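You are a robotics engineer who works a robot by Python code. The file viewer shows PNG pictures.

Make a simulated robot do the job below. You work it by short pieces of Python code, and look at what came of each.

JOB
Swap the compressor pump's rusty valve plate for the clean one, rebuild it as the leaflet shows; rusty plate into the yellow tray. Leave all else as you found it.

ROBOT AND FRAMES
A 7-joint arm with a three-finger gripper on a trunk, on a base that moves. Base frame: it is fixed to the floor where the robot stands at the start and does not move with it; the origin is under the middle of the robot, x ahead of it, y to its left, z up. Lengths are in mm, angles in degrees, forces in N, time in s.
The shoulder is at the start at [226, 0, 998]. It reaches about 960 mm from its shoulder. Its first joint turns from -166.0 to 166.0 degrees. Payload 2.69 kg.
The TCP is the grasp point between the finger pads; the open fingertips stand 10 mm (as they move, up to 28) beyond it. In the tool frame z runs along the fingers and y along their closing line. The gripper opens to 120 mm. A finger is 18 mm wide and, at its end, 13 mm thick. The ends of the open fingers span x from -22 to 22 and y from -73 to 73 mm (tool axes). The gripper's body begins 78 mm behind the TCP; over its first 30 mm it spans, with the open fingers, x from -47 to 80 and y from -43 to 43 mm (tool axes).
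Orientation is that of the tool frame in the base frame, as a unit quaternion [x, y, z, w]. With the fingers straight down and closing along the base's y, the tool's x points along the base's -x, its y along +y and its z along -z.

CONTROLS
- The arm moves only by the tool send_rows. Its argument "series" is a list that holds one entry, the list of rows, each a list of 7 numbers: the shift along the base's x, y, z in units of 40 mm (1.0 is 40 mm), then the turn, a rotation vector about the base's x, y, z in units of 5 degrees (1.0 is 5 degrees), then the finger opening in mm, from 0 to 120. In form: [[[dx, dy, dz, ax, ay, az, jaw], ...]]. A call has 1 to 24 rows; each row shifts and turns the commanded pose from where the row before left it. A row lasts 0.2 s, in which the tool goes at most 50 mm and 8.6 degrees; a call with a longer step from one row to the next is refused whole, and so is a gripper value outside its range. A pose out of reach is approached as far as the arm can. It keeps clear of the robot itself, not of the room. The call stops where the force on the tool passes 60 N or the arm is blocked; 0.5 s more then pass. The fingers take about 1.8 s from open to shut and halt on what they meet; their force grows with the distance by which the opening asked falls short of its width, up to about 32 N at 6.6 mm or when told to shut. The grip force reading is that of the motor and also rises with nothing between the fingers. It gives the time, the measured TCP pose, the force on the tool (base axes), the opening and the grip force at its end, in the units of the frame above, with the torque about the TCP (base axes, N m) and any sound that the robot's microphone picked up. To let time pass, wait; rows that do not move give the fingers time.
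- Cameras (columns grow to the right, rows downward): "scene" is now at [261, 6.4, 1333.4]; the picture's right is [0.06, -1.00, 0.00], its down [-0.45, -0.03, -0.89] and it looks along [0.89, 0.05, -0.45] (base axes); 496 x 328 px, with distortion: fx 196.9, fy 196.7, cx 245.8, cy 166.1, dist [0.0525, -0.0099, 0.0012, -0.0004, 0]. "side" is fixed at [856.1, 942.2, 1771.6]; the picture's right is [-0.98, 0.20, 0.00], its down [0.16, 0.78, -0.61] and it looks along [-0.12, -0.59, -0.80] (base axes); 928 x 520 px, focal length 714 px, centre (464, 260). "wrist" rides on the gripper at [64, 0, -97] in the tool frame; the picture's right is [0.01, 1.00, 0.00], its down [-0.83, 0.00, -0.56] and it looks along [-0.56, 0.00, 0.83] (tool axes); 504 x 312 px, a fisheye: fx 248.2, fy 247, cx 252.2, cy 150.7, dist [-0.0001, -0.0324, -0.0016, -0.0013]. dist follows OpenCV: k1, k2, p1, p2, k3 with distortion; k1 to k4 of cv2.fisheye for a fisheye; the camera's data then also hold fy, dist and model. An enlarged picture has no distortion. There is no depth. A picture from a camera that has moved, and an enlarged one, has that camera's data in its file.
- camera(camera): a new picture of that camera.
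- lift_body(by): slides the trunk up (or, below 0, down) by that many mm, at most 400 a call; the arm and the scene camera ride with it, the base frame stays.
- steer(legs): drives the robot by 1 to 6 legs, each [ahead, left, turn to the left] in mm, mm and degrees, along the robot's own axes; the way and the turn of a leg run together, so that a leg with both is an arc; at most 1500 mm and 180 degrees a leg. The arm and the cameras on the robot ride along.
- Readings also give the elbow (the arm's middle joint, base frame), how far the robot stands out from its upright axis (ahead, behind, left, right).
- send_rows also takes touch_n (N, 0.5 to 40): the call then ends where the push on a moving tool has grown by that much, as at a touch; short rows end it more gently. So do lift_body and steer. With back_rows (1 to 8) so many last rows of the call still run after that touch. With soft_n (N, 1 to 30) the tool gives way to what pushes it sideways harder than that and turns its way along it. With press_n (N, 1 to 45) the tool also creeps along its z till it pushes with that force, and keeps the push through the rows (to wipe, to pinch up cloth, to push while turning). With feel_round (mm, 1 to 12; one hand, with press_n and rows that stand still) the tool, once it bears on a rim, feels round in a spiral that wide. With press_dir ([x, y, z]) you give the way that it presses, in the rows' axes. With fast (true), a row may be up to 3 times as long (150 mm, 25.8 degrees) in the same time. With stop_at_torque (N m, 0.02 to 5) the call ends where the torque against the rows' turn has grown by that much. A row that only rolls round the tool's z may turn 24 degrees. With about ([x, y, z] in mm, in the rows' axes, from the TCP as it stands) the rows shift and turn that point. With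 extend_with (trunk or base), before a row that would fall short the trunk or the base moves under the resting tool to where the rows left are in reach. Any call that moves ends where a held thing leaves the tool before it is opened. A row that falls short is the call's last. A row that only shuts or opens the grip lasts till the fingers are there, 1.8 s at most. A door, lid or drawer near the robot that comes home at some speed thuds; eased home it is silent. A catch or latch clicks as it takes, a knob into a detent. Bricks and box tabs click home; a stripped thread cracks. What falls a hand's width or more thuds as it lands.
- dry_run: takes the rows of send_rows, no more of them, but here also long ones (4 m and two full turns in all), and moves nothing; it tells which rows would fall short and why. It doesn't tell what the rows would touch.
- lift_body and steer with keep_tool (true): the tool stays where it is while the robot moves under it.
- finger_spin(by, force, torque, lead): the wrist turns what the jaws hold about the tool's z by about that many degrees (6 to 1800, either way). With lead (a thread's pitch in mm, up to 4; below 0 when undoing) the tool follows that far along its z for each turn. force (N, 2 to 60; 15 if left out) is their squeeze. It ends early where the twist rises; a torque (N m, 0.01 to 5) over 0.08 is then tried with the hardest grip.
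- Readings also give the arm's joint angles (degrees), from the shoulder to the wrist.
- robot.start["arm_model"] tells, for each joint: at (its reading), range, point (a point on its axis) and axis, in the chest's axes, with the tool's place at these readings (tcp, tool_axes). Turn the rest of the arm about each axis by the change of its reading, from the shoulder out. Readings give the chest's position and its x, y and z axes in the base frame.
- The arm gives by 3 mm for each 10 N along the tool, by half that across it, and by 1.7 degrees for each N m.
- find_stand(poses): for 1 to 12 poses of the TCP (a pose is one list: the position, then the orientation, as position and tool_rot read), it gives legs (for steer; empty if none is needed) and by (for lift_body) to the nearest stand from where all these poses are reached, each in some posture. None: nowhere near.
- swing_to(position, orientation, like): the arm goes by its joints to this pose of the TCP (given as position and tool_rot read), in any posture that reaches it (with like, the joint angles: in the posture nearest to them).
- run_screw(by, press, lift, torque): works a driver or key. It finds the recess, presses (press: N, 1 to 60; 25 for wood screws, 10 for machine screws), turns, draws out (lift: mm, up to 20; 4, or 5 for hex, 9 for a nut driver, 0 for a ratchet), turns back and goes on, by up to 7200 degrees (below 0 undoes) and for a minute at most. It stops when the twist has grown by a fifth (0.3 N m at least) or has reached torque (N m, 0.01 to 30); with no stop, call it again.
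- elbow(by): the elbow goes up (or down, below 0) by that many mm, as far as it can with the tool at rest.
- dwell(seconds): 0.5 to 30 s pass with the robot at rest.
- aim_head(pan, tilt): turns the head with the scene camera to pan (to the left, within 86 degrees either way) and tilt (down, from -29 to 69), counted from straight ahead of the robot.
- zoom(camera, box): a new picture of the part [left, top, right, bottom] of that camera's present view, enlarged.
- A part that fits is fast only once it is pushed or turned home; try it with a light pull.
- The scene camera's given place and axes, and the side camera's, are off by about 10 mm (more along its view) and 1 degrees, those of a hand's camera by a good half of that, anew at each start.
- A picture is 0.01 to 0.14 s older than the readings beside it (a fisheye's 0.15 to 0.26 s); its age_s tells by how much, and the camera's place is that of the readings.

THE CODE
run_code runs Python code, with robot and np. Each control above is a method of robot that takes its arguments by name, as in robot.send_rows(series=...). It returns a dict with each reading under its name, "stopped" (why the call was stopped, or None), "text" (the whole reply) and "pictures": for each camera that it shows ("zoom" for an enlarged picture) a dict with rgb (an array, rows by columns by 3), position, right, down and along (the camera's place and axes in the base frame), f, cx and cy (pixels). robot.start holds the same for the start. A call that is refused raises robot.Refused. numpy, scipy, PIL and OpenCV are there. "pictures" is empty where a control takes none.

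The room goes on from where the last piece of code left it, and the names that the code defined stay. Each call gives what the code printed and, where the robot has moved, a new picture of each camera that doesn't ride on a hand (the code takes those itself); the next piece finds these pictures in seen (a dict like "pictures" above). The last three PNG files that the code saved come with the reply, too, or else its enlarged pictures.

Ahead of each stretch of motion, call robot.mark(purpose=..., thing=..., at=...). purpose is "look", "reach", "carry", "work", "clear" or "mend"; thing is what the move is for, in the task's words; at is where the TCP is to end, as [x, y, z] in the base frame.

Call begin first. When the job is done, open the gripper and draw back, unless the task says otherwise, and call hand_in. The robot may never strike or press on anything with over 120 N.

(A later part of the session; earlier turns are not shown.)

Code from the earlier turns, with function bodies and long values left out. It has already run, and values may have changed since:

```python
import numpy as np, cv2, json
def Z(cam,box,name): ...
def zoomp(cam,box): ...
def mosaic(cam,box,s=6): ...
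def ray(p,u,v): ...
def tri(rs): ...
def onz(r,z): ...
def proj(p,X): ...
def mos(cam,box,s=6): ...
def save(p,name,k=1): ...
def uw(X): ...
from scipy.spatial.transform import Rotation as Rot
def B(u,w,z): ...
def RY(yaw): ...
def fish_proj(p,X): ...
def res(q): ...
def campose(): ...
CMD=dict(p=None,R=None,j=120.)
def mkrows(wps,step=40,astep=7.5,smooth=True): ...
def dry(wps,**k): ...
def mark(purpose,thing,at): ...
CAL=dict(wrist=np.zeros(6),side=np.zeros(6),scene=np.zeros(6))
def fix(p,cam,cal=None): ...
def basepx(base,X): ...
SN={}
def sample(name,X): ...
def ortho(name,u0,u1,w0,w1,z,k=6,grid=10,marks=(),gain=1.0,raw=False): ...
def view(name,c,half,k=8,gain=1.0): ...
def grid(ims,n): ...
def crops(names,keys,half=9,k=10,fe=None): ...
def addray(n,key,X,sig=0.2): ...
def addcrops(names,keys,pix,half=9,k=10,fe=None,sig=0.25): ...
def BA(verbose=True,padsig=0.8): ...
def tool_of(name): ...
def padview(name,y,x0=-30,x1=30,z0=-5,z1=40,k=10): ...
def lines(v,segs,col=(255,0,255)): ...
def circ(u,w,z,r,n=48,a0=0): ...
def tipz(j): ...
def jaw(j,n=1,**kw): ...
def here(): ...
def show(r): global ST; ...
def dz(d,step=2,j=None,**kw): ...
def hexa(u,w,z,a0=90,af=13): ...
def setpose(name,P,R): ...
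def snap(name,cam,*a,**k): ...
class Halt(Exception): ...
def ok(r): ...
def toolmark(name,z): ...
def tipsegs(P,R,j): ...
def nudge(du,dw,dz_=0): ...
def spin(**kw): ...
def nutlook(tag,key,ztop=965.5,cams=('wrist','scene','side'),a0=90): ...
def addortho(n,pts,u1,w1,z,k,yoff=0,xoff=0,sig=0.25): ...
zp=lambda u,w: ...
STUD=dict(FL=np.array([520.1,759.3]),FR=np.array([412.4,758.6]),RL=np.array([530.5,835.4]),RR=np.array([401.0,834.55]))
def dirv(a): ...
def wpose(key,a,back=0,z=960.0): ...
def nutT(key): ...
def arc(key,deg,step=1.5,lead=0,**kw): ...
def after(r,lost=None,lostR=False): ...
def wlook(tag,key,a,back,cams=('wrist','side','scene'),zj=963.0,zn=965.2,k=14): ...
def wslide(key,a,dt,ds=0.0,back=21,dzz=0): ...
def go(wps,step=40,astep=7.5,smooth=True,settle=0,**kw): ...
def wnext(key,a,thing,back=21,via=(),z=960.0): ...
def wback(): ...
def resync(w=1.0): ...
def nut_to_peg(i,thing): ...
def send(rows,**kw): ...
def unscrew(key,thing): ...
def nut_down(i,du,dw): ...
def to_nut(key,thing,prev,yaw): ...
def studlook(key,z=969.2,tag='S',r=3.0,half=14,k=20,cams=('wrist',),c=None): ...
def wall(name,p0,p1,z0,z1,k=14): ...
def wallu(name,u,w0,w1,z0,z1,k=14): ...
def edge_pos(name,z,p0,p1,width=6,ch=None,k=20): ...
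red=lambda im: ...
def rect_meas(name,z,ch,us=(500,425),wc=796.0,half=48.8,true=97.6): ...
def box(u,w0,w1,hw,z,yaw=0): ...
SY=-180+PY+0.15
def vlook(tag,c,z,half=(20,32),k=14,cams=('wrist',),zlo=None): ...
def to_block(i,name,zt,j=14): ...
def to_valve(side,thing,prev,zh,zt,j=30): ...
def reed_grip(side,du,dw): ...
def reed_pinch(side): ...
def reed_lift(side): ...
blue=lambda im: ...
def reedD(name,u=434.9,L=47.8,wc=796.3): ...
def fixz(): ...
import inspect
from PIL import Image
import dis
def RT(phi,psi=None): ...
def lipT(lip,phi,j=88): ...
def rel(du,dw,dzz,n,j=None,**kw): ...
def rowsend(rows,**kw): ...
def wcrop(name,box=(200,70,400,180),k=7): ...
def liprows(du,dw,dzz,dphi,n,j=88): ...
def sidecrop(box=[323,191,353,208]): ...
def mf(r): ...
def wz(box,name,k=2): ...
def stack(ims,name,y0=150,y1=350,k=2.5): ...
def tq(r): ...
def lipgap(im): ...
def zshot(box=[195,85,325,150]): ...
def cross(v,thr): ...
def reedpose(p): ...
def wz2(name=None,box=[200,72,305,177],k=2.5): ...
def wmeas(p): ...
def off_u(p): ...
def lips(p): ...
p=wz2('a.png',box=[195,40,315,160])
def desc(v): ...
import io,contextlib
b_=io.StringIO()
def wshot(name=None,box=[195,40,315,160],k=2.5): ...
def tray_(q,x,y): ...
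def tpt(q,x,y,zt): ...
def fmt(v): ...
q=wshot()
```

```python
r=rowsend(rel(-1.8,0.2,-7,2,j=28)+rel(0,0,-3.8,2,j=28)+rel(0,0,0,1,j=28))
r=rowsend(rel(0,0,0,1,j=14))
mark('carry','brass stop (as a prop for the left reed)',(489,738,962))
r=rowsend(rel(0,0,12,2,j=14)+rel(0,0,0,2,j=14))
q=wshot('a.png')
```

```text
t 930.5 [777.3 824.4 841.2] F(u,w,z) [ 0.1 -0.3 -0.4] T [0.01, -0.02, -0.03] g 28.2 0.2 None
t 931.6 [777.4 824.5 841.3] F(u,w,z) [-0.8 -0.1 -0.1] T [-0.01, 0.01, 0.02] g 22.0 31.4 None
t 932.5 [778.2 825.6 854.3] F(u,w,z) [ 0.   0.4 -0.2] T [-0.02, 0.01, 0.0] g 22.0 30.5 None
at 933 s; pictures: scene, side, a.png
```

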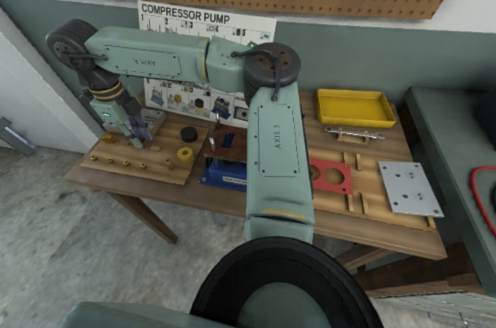

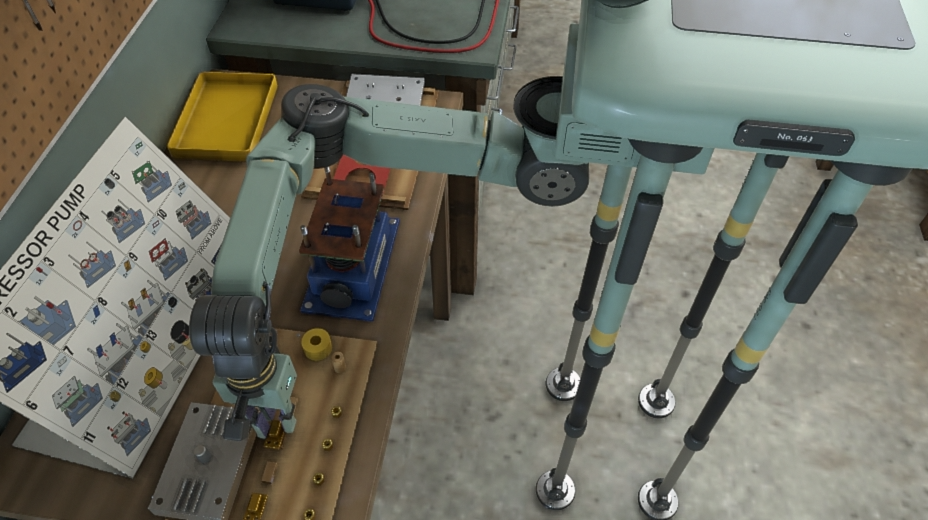

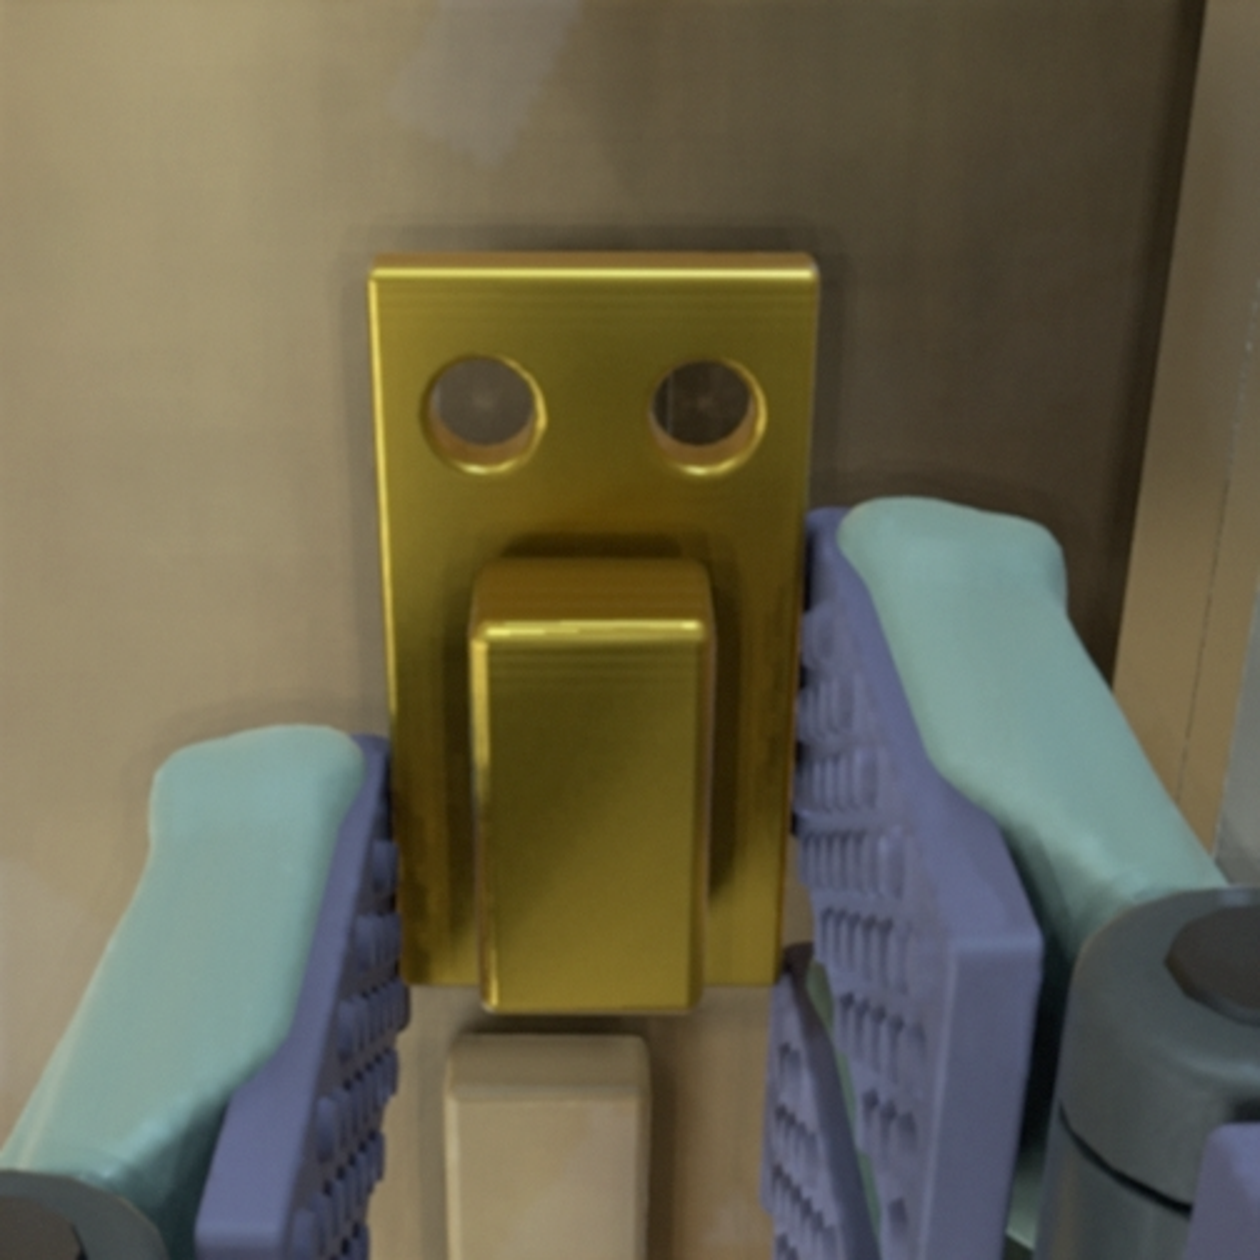

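```python
def fitz(q,a,b,W):
    A0,B0=tpt(q,*a,0),tpt(q,*b,0); z=(W/np.linalg.norm(A0-B0)-1)*(-q['position'][2]); return z
zt=fitz(q,(369,272),(819,273),22.0); zf=fitz(q,(404,986),(781,986),22.0); print(zt,zf)
print([fmt(tpt(q,*c,zt)) for c in [(369,272),(819,273),(404,986),(781,986)]])
LC=tpt(q,369,272,zt)+np.array([0.2,0,4.0]); print('corner',fmt(LC))
def RS(gam,th,rho,psi=None,sg=1):
    d=np.radians
    return RY(SY if psi is None else psi)*Rot.from_rotvec([0,0,d(sg*gam)])*Rot.from_rotvec([0,-d(sg*th),0])*Rot.from_rotvec([-d(rho),0,0])
def tcp_for(pt,R,L): return tuple(uw(B(*pt)-R.apply(L)))
R=RS(4,8,5); T=tcp_for((501,766,932),R,LC); print(fmt(T))
for nm,L in dict(corner=LC,other=LC+[0,22,0],thumb_out=[9,-24,30.5],thumb_far=[-9,-24,30.5],fing=[22,11,30.5],fing_out=[22,24,30.5],knuckle=[10,-30,-10]).items():
    print(nm,fmt(uw(B(*T)+R.apply(np.array(L,float)))))
```

```text
26.73830996795731 26.65489910768653
['[33.68, -11.20, 26.74]', '[33.75, 10.80, 26.74]', '[-6.37, -11.01, 26.74]', '[-6.32, 11.00, 26.74]']
corner [33.88, -11.20, 30.74]
[494.69, 736.30, 968.00]
corner [501.00, 766.00, 932.00]
other [479.12, 764.65, 933.90]
thumb_out [515.56, 742.25, 934.59]
thumb_far [516.87, 724.47, 937.10]
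fing [479.81, 752.95, 935.80]
fing_out [466.89, 752.15, 936.93]
knuckle [524.56, 749.46, 973.89]
at 933 s; pictures: none, as the robot has not moved
```

```python
def hand_pts(j):
    P=[]
    h=j/2
    for x0,x1,sg in((-9.7,9.7,-1),(3.3,22.7,1),(-22.7,-3.3,1)):
        for x in np.linspace(x0,x1,6):
            for y in np.linspace(h,h+13.5,5):
                for z in np.linspace(-20,30.5,14): P.append((x,sg*y,z))
            for a in np.radians(np.arange(0,360,20)):
                P.append((x+(0.8 if x==x1 else -0.8 if x==x0 else 0),sg*(h+9+9*np.cos(a)),-19+9*np.sin(a)))
    return np.array(P)
def uwv(X): return np.array([uw(x) for x in X])
def clear(T,R,j):
    X=uwv(B(*T)+R.apply(hand_pts(j)))
    out={}
    for n,s in STUD.items():
        rr=np.hypot(X[:,0]-s[0],X[:,1]-s[1])-4; dz_=X[:,2]-969.2
        d=np.where(dz_>0,np.hypot(np.maximum(rr,0),dz_),rr); out[n]=round(float(d.min()),1)
    on=(X[:,1]>747)
    return min(out.values()),round(float(X[on,2].min()-925.3),1)
print(STUD)
for pt,ang,j in [((499.5,773.5,925.3),(6,4,3),22),((499,774,930),(6,4,3),22),((498.5,776.5,942),(6,4,3),22),((498.5,776.5,942),(6,4,-22),22),((498.5,780,942),(-10,4,-22),22),((497,781,938),(0,1,0),22),((496.5,780.5,925.3),(0,0,0),22),((496.5,780.5,925.3),(0,0,0),29)]:
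    R=RS(*ang); T=tcp_for(pt,R,LC); print(pt,ang,clear(T,R,j))
```

```text
{'FL': array([520.1, 759.3]), 'FR': array([412.4, 758.6]), 'RL': array([530.5, 835.4]), 'RR': array([401. , 834.5])}
(499.5, 773.5, 925.3) (6, 4, 3) (0.7, 1.2)
(499, 774, 930) (6, 4, 3) (2.2, 5.9)
(498.5, 776.5, 942) (6, 4, 3) (2.0, 17.9)
(498.5, 776.5, 942) (6, 4, -22) (4.5, 4.4)
(498.5, 780, 942) (-10, 4, -22) (10.4, 4.4)
(497, 781, 938) (0, 1, 0) (5.9, 13.1)
(496.5, 780.5, 925.3) (0, 0, 0) (3.8, 0.2)
(496.5, 780.5, 925.3) (0, 0, 0) (0.8, 0.2)
at 933 s; pictures: none, as the robot has not moved
```

```python
ANG=[5,3,2.5]; R=RS(*ANG); T=tcp_for((498.3,766,930.5),R,LC)
print(clear(tcp_for((498.3,774,925.3),R,LC),R,22))
CMD['R']=RY(-90); CMD['j']=14
mark('carry','brass stop (as a prop for the left reed)',T)
r=go([((770,815,900),-92,14),((690,770,990),-125,14),((570,725,1015),-165,14),((T[0]+4,T[1]-4,1005),R,14),((T[0],T[1],T[2]+14),R,14,20),(T,R,14,5)],step=40,astep=8,settle=2)
q=wshot('a.png',box=[190,15,320,145])
```

```text
(1.3, 0.9)
t937.4 read [491.6, 731.9, 963.8] F [-0.0, -0.4, 0.0] T [0.06, -0.05, 0.02] g 22.0 31.2 J [47, 112, -61, 131, -51, 97, 96]
    mean force: [0.05, 0.16, -0.14]
    est [490.88, 731.91, 963.43] rot [3.34, 4.76, 174.84] resid [-0.8, -1.6, 0.0] [-0.0, 0.31, 0.15]
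at 937 s; pictures: scene, side, a.png
```

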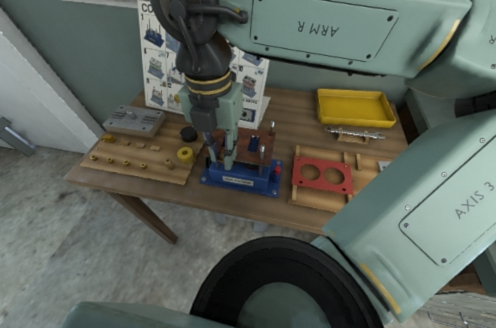

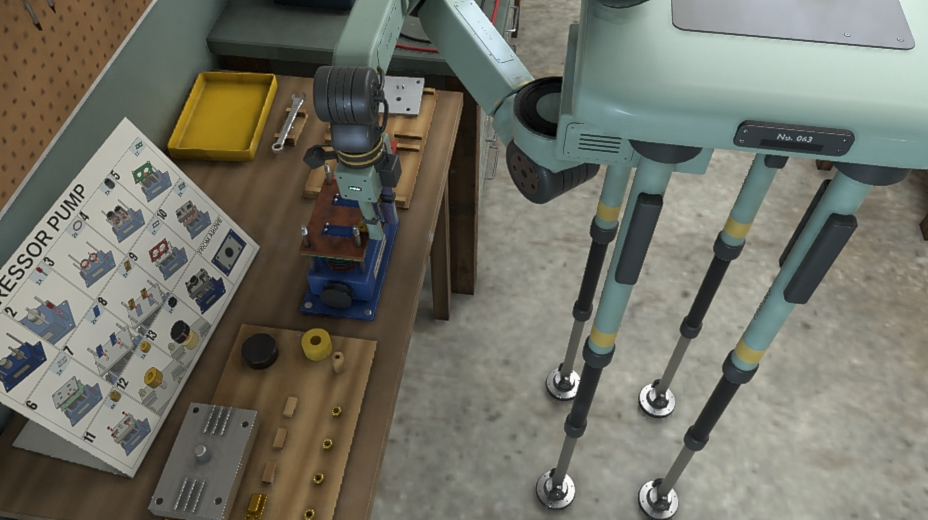

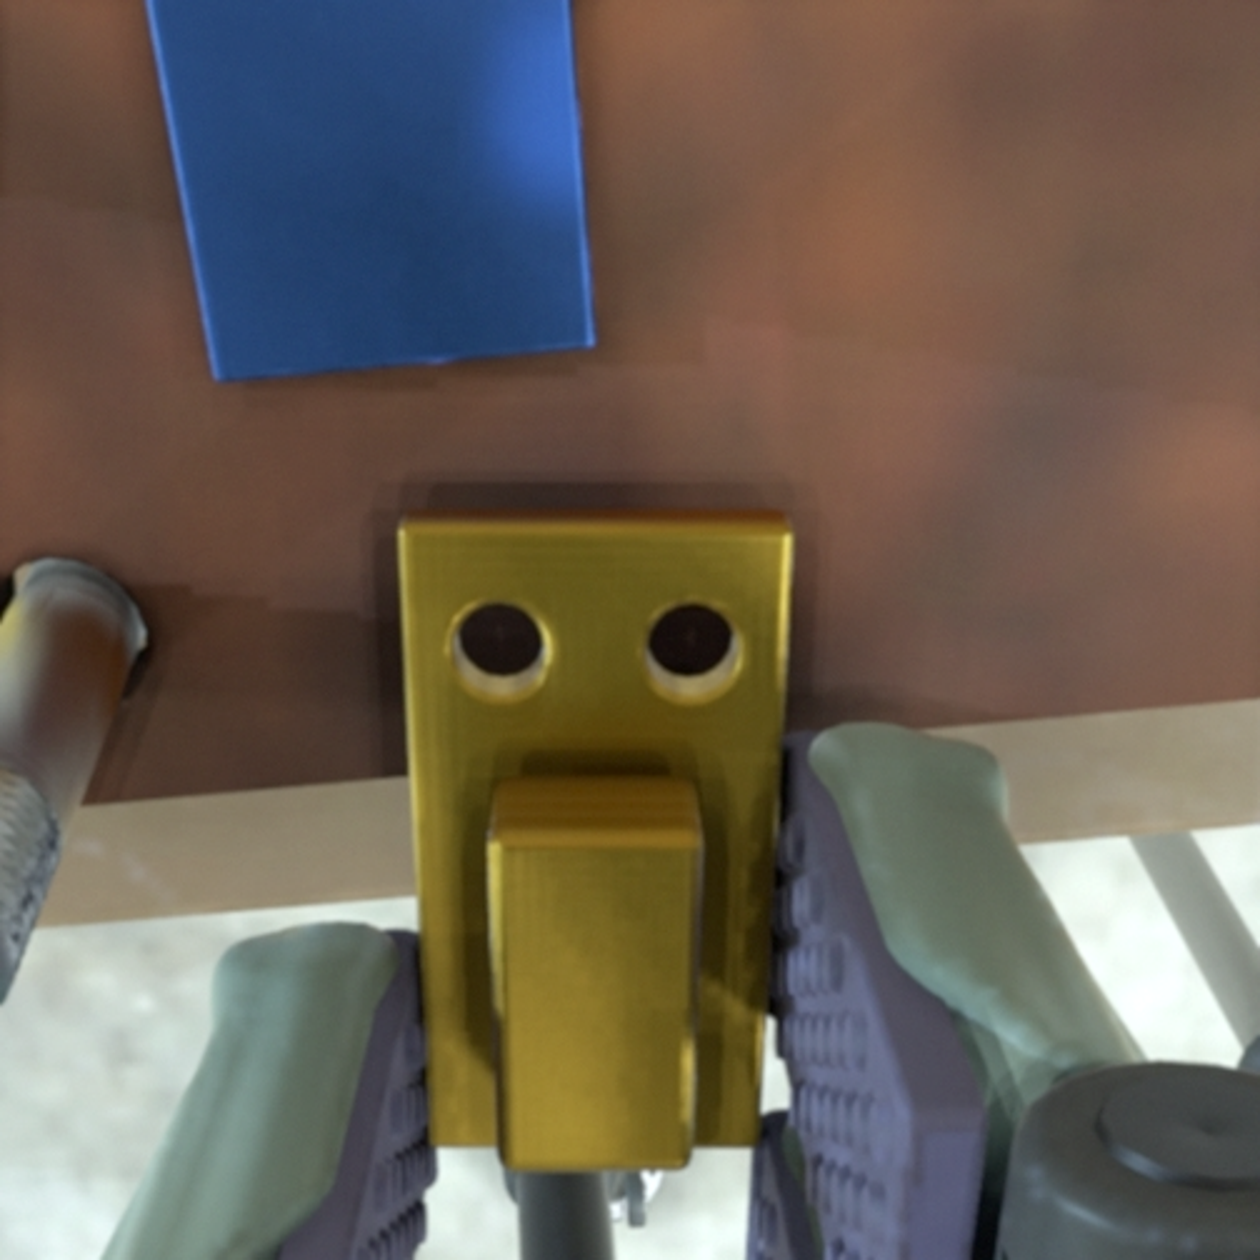

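```python
def vuw(v): return uw(B(0,0,0)+np.array(v,float))
def relpair(q,a,b,W,L):
    o,da=tray_(q,*a); _,db=tray_(q,*b); Rm=q['tR']
    o=Rm.apply(o-L); da=Rm.apply(da); db=Rm.apply(db); da/=-da[2]; db/=-db[2]
    H=W/np.linalg.norm(da-db)
    return vuw(o+da*H),vuw(o+db*H)
a,b=relpair(q,(214,382),(596,347),22.0,LC); print(fmt(a),fmt(b),fmt((a+b)/2))
print('corner now',fmt(uw(q['tp']+q['tR'].apply(LC))))
```

```text
[10.26, 6.64, -4.16] [-11.74, 6.56, -4.16] [-0.74, 6.60, -4.16]
corner now [496.84, 763.93, 930.20]
at 937 s; pictures: none, as the robot has not moved
```

```python
TOOL=dict(L=LC,psi=None,sg=1,j=14)
def crows(du,dw,dzz,n,ang=None):
    global ANG
    a0=np.array(ANG,float); a1=a0 if ang is None else np.array(ang,float); rows=[]
    d=(B(du,dw,dzz)-B(0,0,0))/n; L=TOOL['L']
    for i in range(n):
        Ra=RS(*(a0+(a1-a0)*i/n),psi=TOOL['psi'],sg=TOOL['sg']); Rb=RS(*(a0+(a1-a0)*(i+1)/n),psi=TOOL['psi'],sg=TOOL['sg'])
        s=d-(Rb.apply(L)-Ra.apply(L)); rv=np.degrees((Rb*Ra.inv()).as_rotvec())
        rows.append(list(s/40)+list(rv/5)+[TOOL['j']])
    ANG=list(a1); return rows
def still(n): return [[0,0,0,0,0,0,TOOL['j']]]*n
mark('work','left reed (raise its end with the stop)',(491.5,741,958.5))
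r=rowsend(crows(0.5,4,-3,2)+crows(0,0,-5,5),touch_n=3.0)
r=rowsend(crows(0,3,-1.0,3)+still(2)); print(mf(r))
for i in range(5):
    if mf(r)[1]<-5: break
    r=rowsend(crows(0,2,0,2)+still(2)); print(mf(r))
q=wshot('a.png',box=[190,0,320,130],k=2)
z=robot.zoom(camera='side',box=[318,210,388,250])['pictures']['zoom']; Image.fromarray(z['rgb']).resize((1392,780),Image.BICUBIC).save('b.png')
```

```text
t 939.3 [492.5 735.8 955.3] F(u,w,z) [-0.1 -0.1 -0.1] T [0.0, -0.03, 0.04] g 22.0 31.1 stopped in row 7: the force on the tool changed by as much as was asked; the commanded pose now lies on the row's line, as far along as the tool got
t 940.4 [490.3 738.5 955.8] F(u,w,z) [-1.9  0.1  0.5] T [0.0, -0.01, 0.0] g 22.0 31.2 None
[ 0.3 -0.   0.2]
t 941.3 [492.3 740.5 955.9] F(u,w,z) [ 0.2 -2.7 -0.5] T [0.01, 0.04, 0.03] g 22.0 30.7 None
[ 0.7 -2.7  0.2]
t 942.3 [492.4 741.  955.8] F(u,w,z) [ 0.7 -6.1  2.8] T [0.08, 0.02, 0.1] g 22.0 31.1 None
[ 1.2 -6.3  2.7]
at 942 s; pictures: scene, side, a.png, b.png
```

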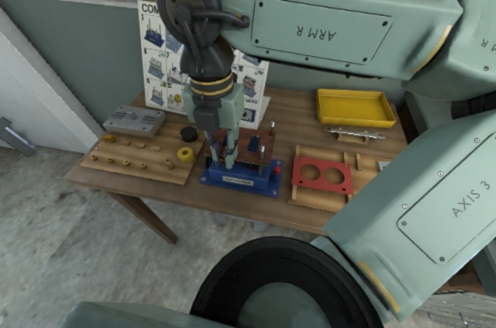

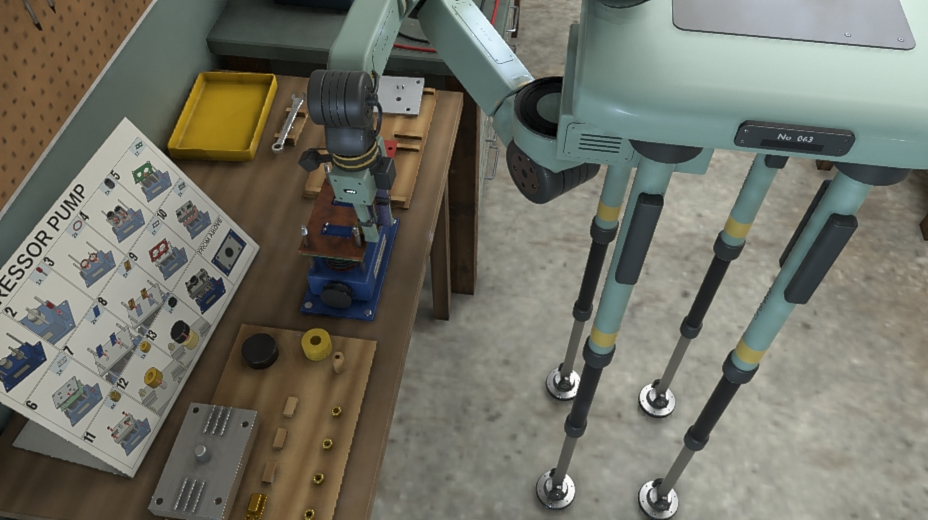

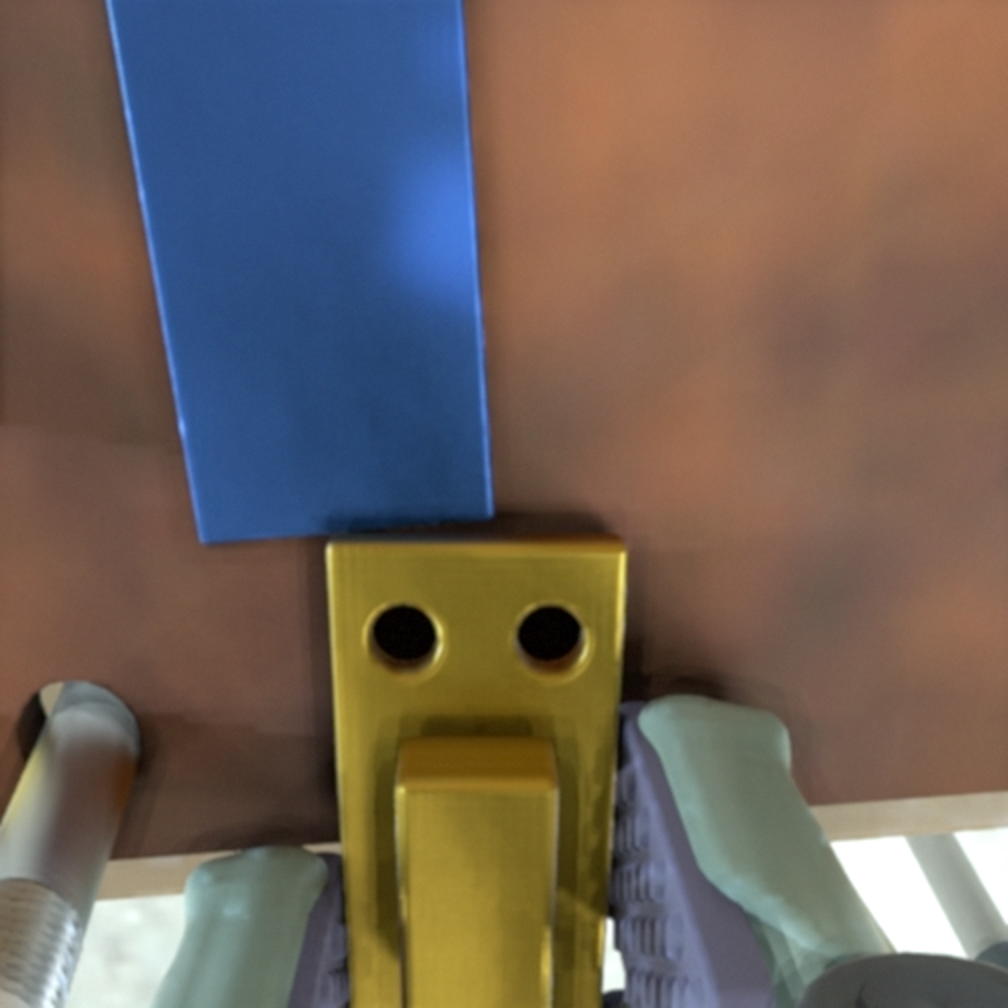

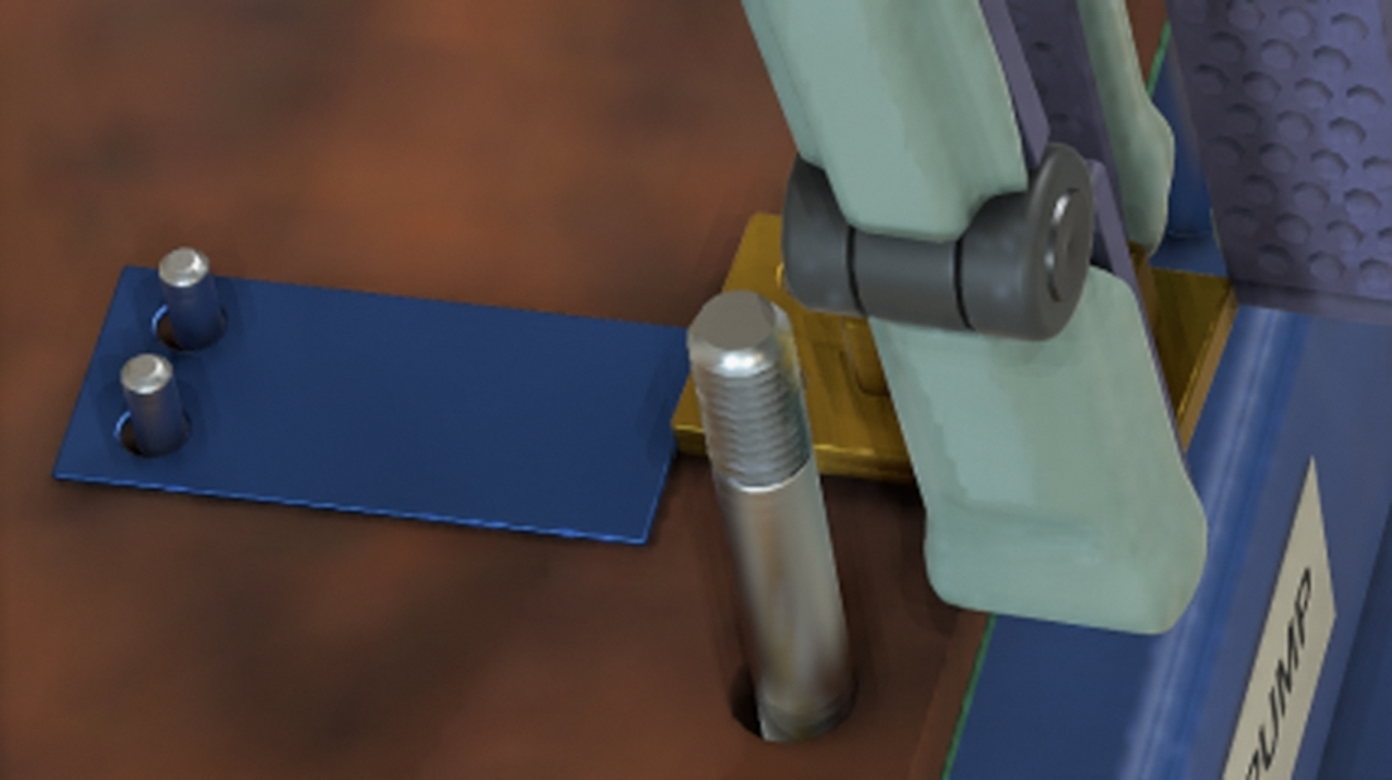

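```python
def sview(name,box=[318,205,388,245]):
    z=robot.zoom(camera='side',box=box)['pictures']['zoom']; Image.fromarray(z['rgb']).resize((1206,676),Image.BICUBIC).save(name)
rows=[]; h0=0; a0=0
for h in (2,4,6.5,9,11.5,14,16,17.5):
    a=38.1*(1-np.sqrt(1-(max(h-0.8,0)/48)**2)); rows+=crows(0,a-a0,h-h0,1); h0,a0=h,a
r=rowsend(rows+still(2)); print(mf(r))
sview('a.png')
q=wshot('b.png',box=[190,0,320,130],k=1.6)
```

```text
t 944.4 [491.8 742.4 974.1] F(u,w,z) [ 1.2 -8.1  2.5] T [0.07, 0.12, 0.06] g 22.0 31.0 None
[ 0.2 -7.7  2.1]
at 944 s; pictures: scene, side, a.png, b.png
```

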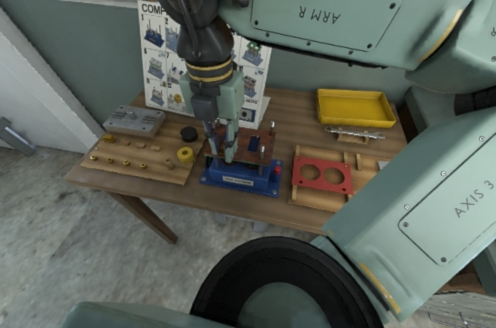

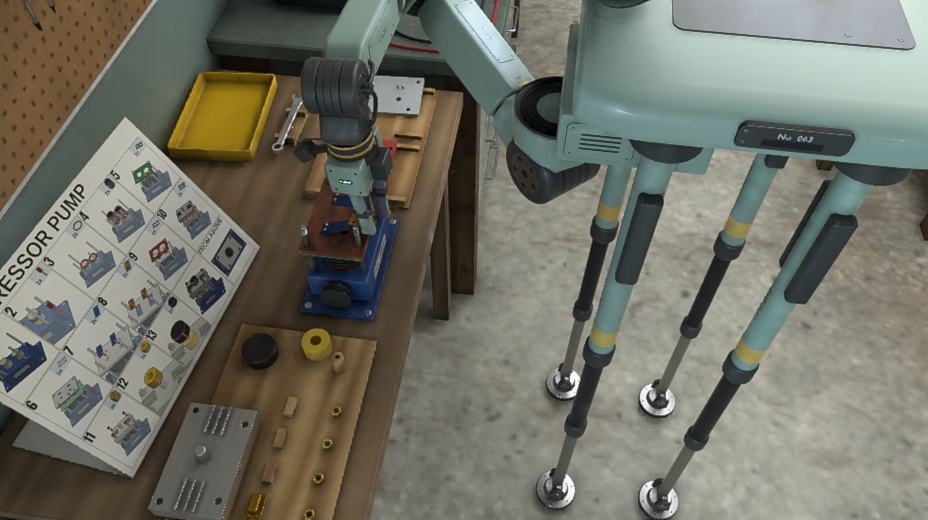

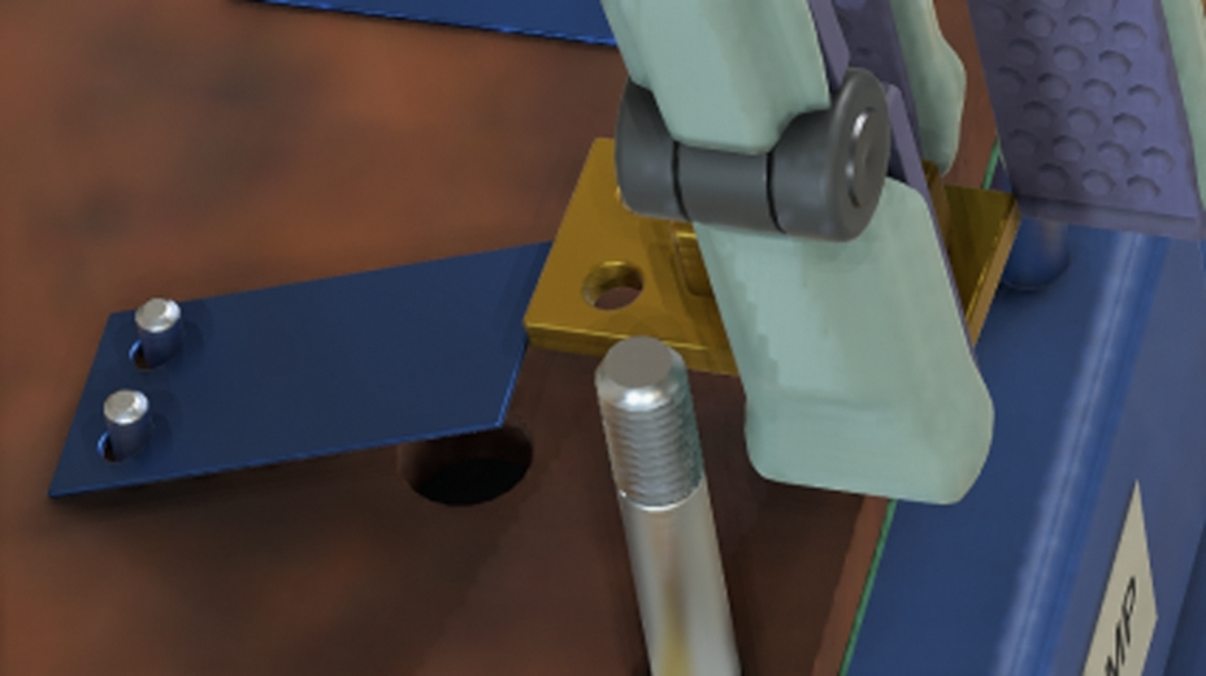

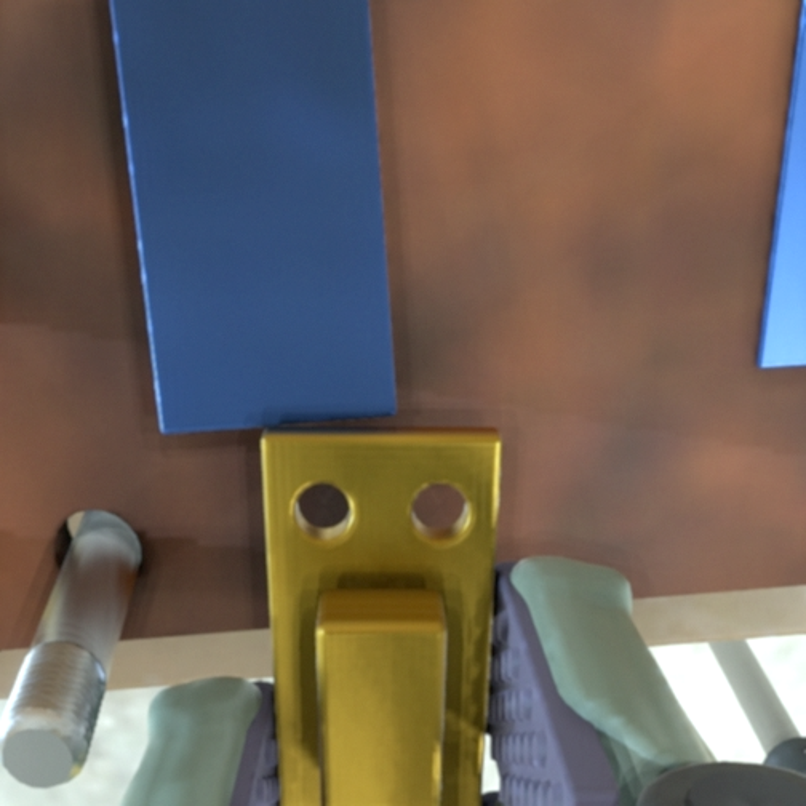

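```python
r=rowsend(crows(0,-0.5,0,6,ang=(5,3,-21))+still(2)); print(mf(r))
sview('a.png')
q=wshot('b.png',box=[190,0,320,130],k=1.6)
```

```text
t 946.1 [481.1 741.  967.3] F(u,w,z) [ 0.7 -7.1  1.9] T [0.05, 0.04, 0.13] g 22.0 31.8 None
[ 0.2 -6.8  0.9]
at 946 s; pictures: scene, side, a.png, b.png
```

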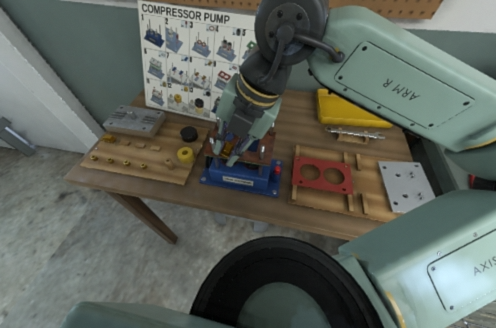

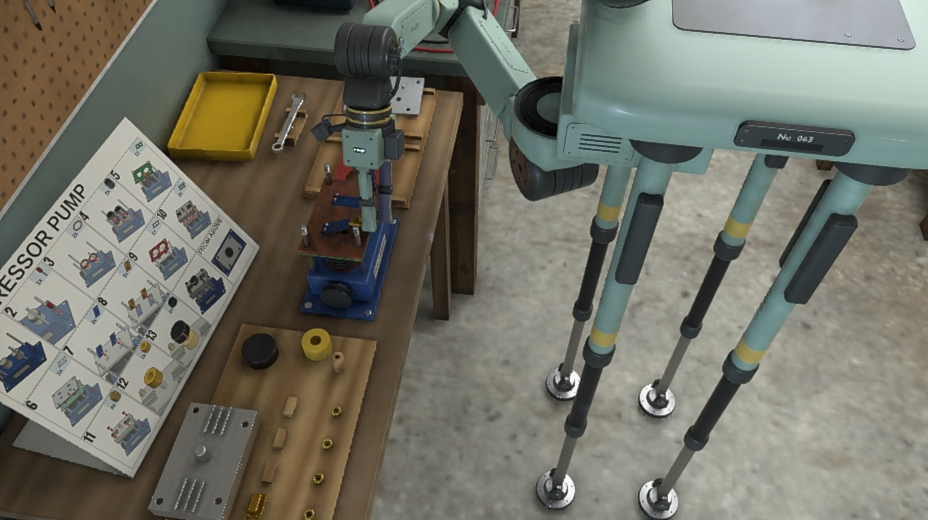

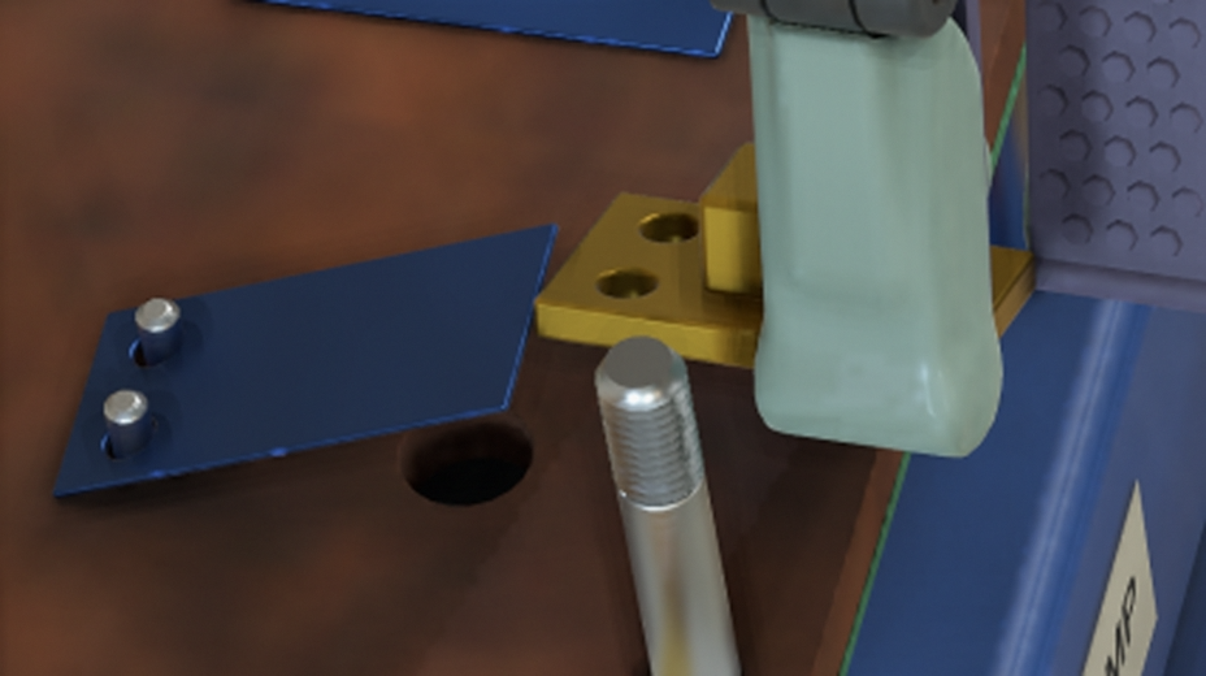

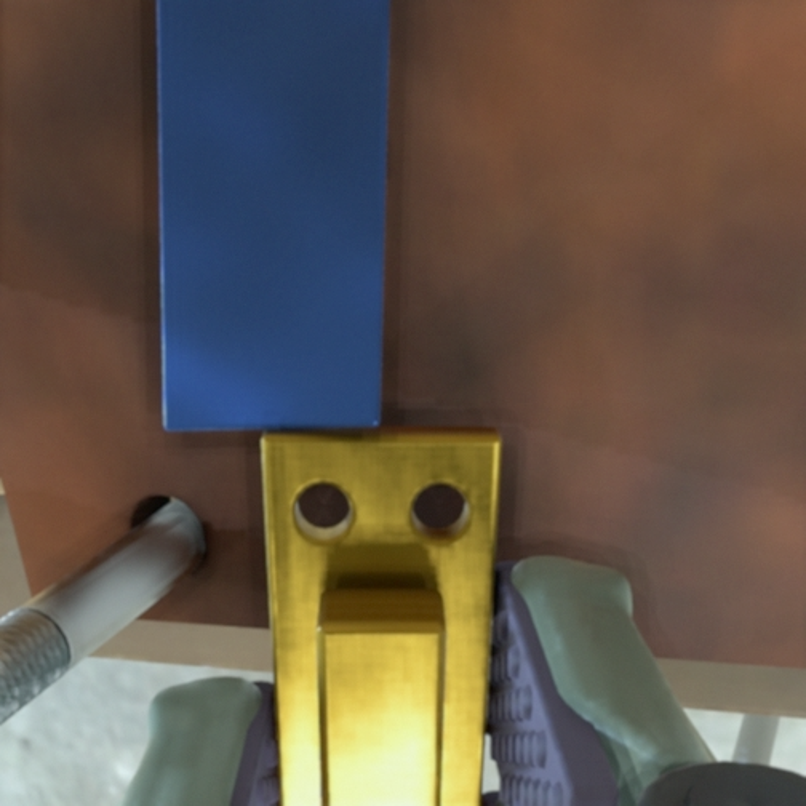

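```python
r=rowsend(crows(0,1.0,-2.5,5,ang=(-11,0,-21))+still(2)); print(mf(r))
sview('a.png')
q=wshot('b.png',box=[190,0,320,130],k=1.6)
```

```text
t 947.6 [470.4 748.8 962.7] F(u,w,z) [ 0.2 -0.4 -0.6] T [-0.01, 0.01, -0.02] g 22.0 31.1 None
[ 0.2 -0.4 -0.9]
at 948 s; pictures: scene, side, a.png, b.png
```

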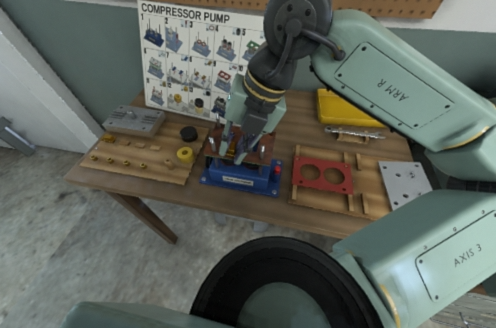

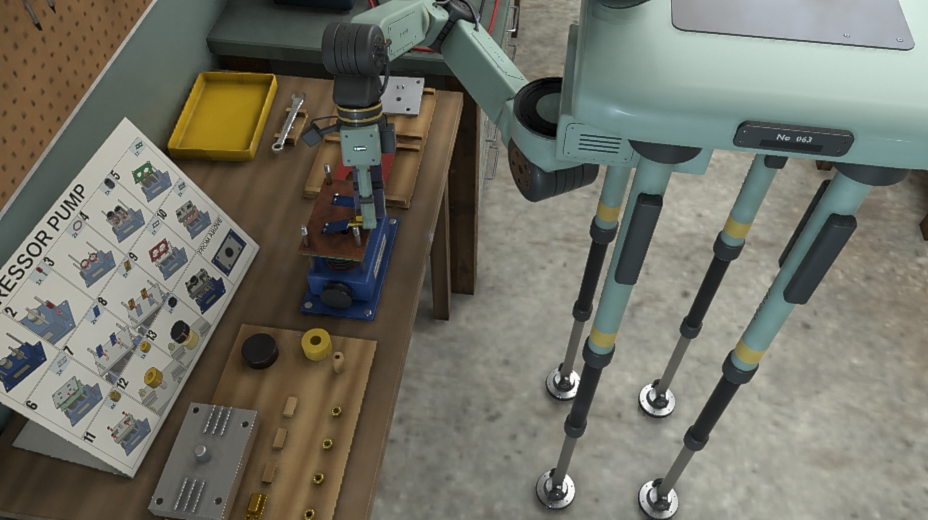

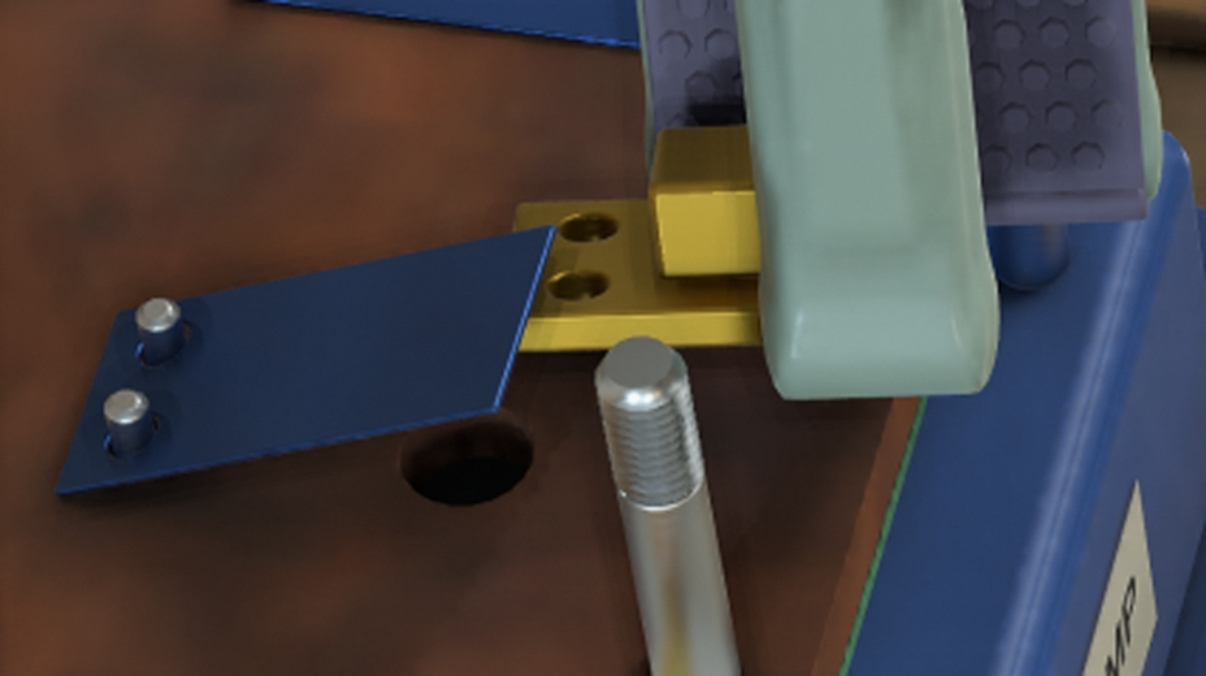

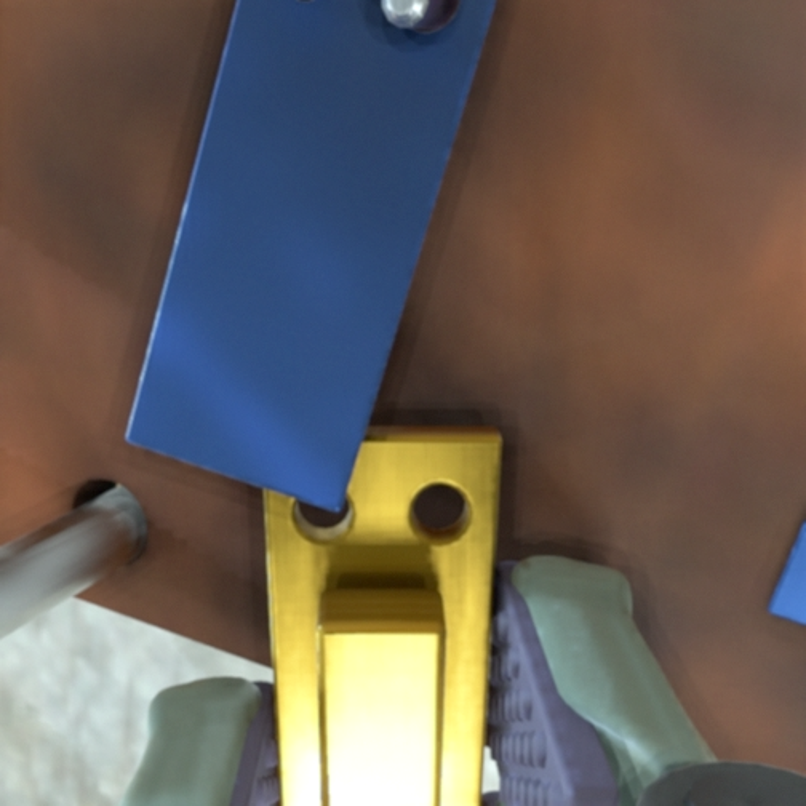

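```python
c=uw(q['tp']+q['tR'].apply(LC)); print(fmt(c))
mark('carry','brass stop (prop under the left reed)',(486,745,954.5))
d=np.array([496.8,779.0,927.0])-c
r=rowsend(crows(d[0],d[1],d[2],7,ang=(0,0,0))+still(2)); print(mf(r))
q=wshot('b.png',box=[190,0,320,130],k=1.6); c=uw(q['tp']+q['tR'].apply(LC)); print(fmt(c))
r=rowsend(crows(0,0,-6,6),touch_n=3.0)
r=rowsend(still(2))
sview('a.png')
q=wshot('b.png',box=[190,0,320,130],k=1.6); c=uw(q['tp']+q['tR'].apply(LC)); print(fmt(c))
```

```text
[497.83, 779.17, 937.33]
t 949.5 [486.4 743.3 958. ] F(u,w,z) [-0.8  0.6 -1.2] T [0.03, 0.0, -0.02] g 22.0 30.6 None
[-0.1  0.5 -0.5]
[496.48, 776.91, 927.61]
t 951.3 [487.6 744.3 955.8] F(u,w,z) [-0.7  0.8  0.1] T [-0.03, 0.0, -0.01] g 22.0 31.1 stopped in row 6: the force on the tool changed by as much as was asked; the commanded pose now lies on the row's line, as far along as the tool got
t 951.8 [487.6 744.3 955.8] F(u,w,z) [ 0.1 -0.3  0.5] T [0.02, 0.0, 0.01] g 22.0 31.2 None
[497.43, 777.76, 924.75]
at 952 s; pictures: scene, side, a.png, b.png
```

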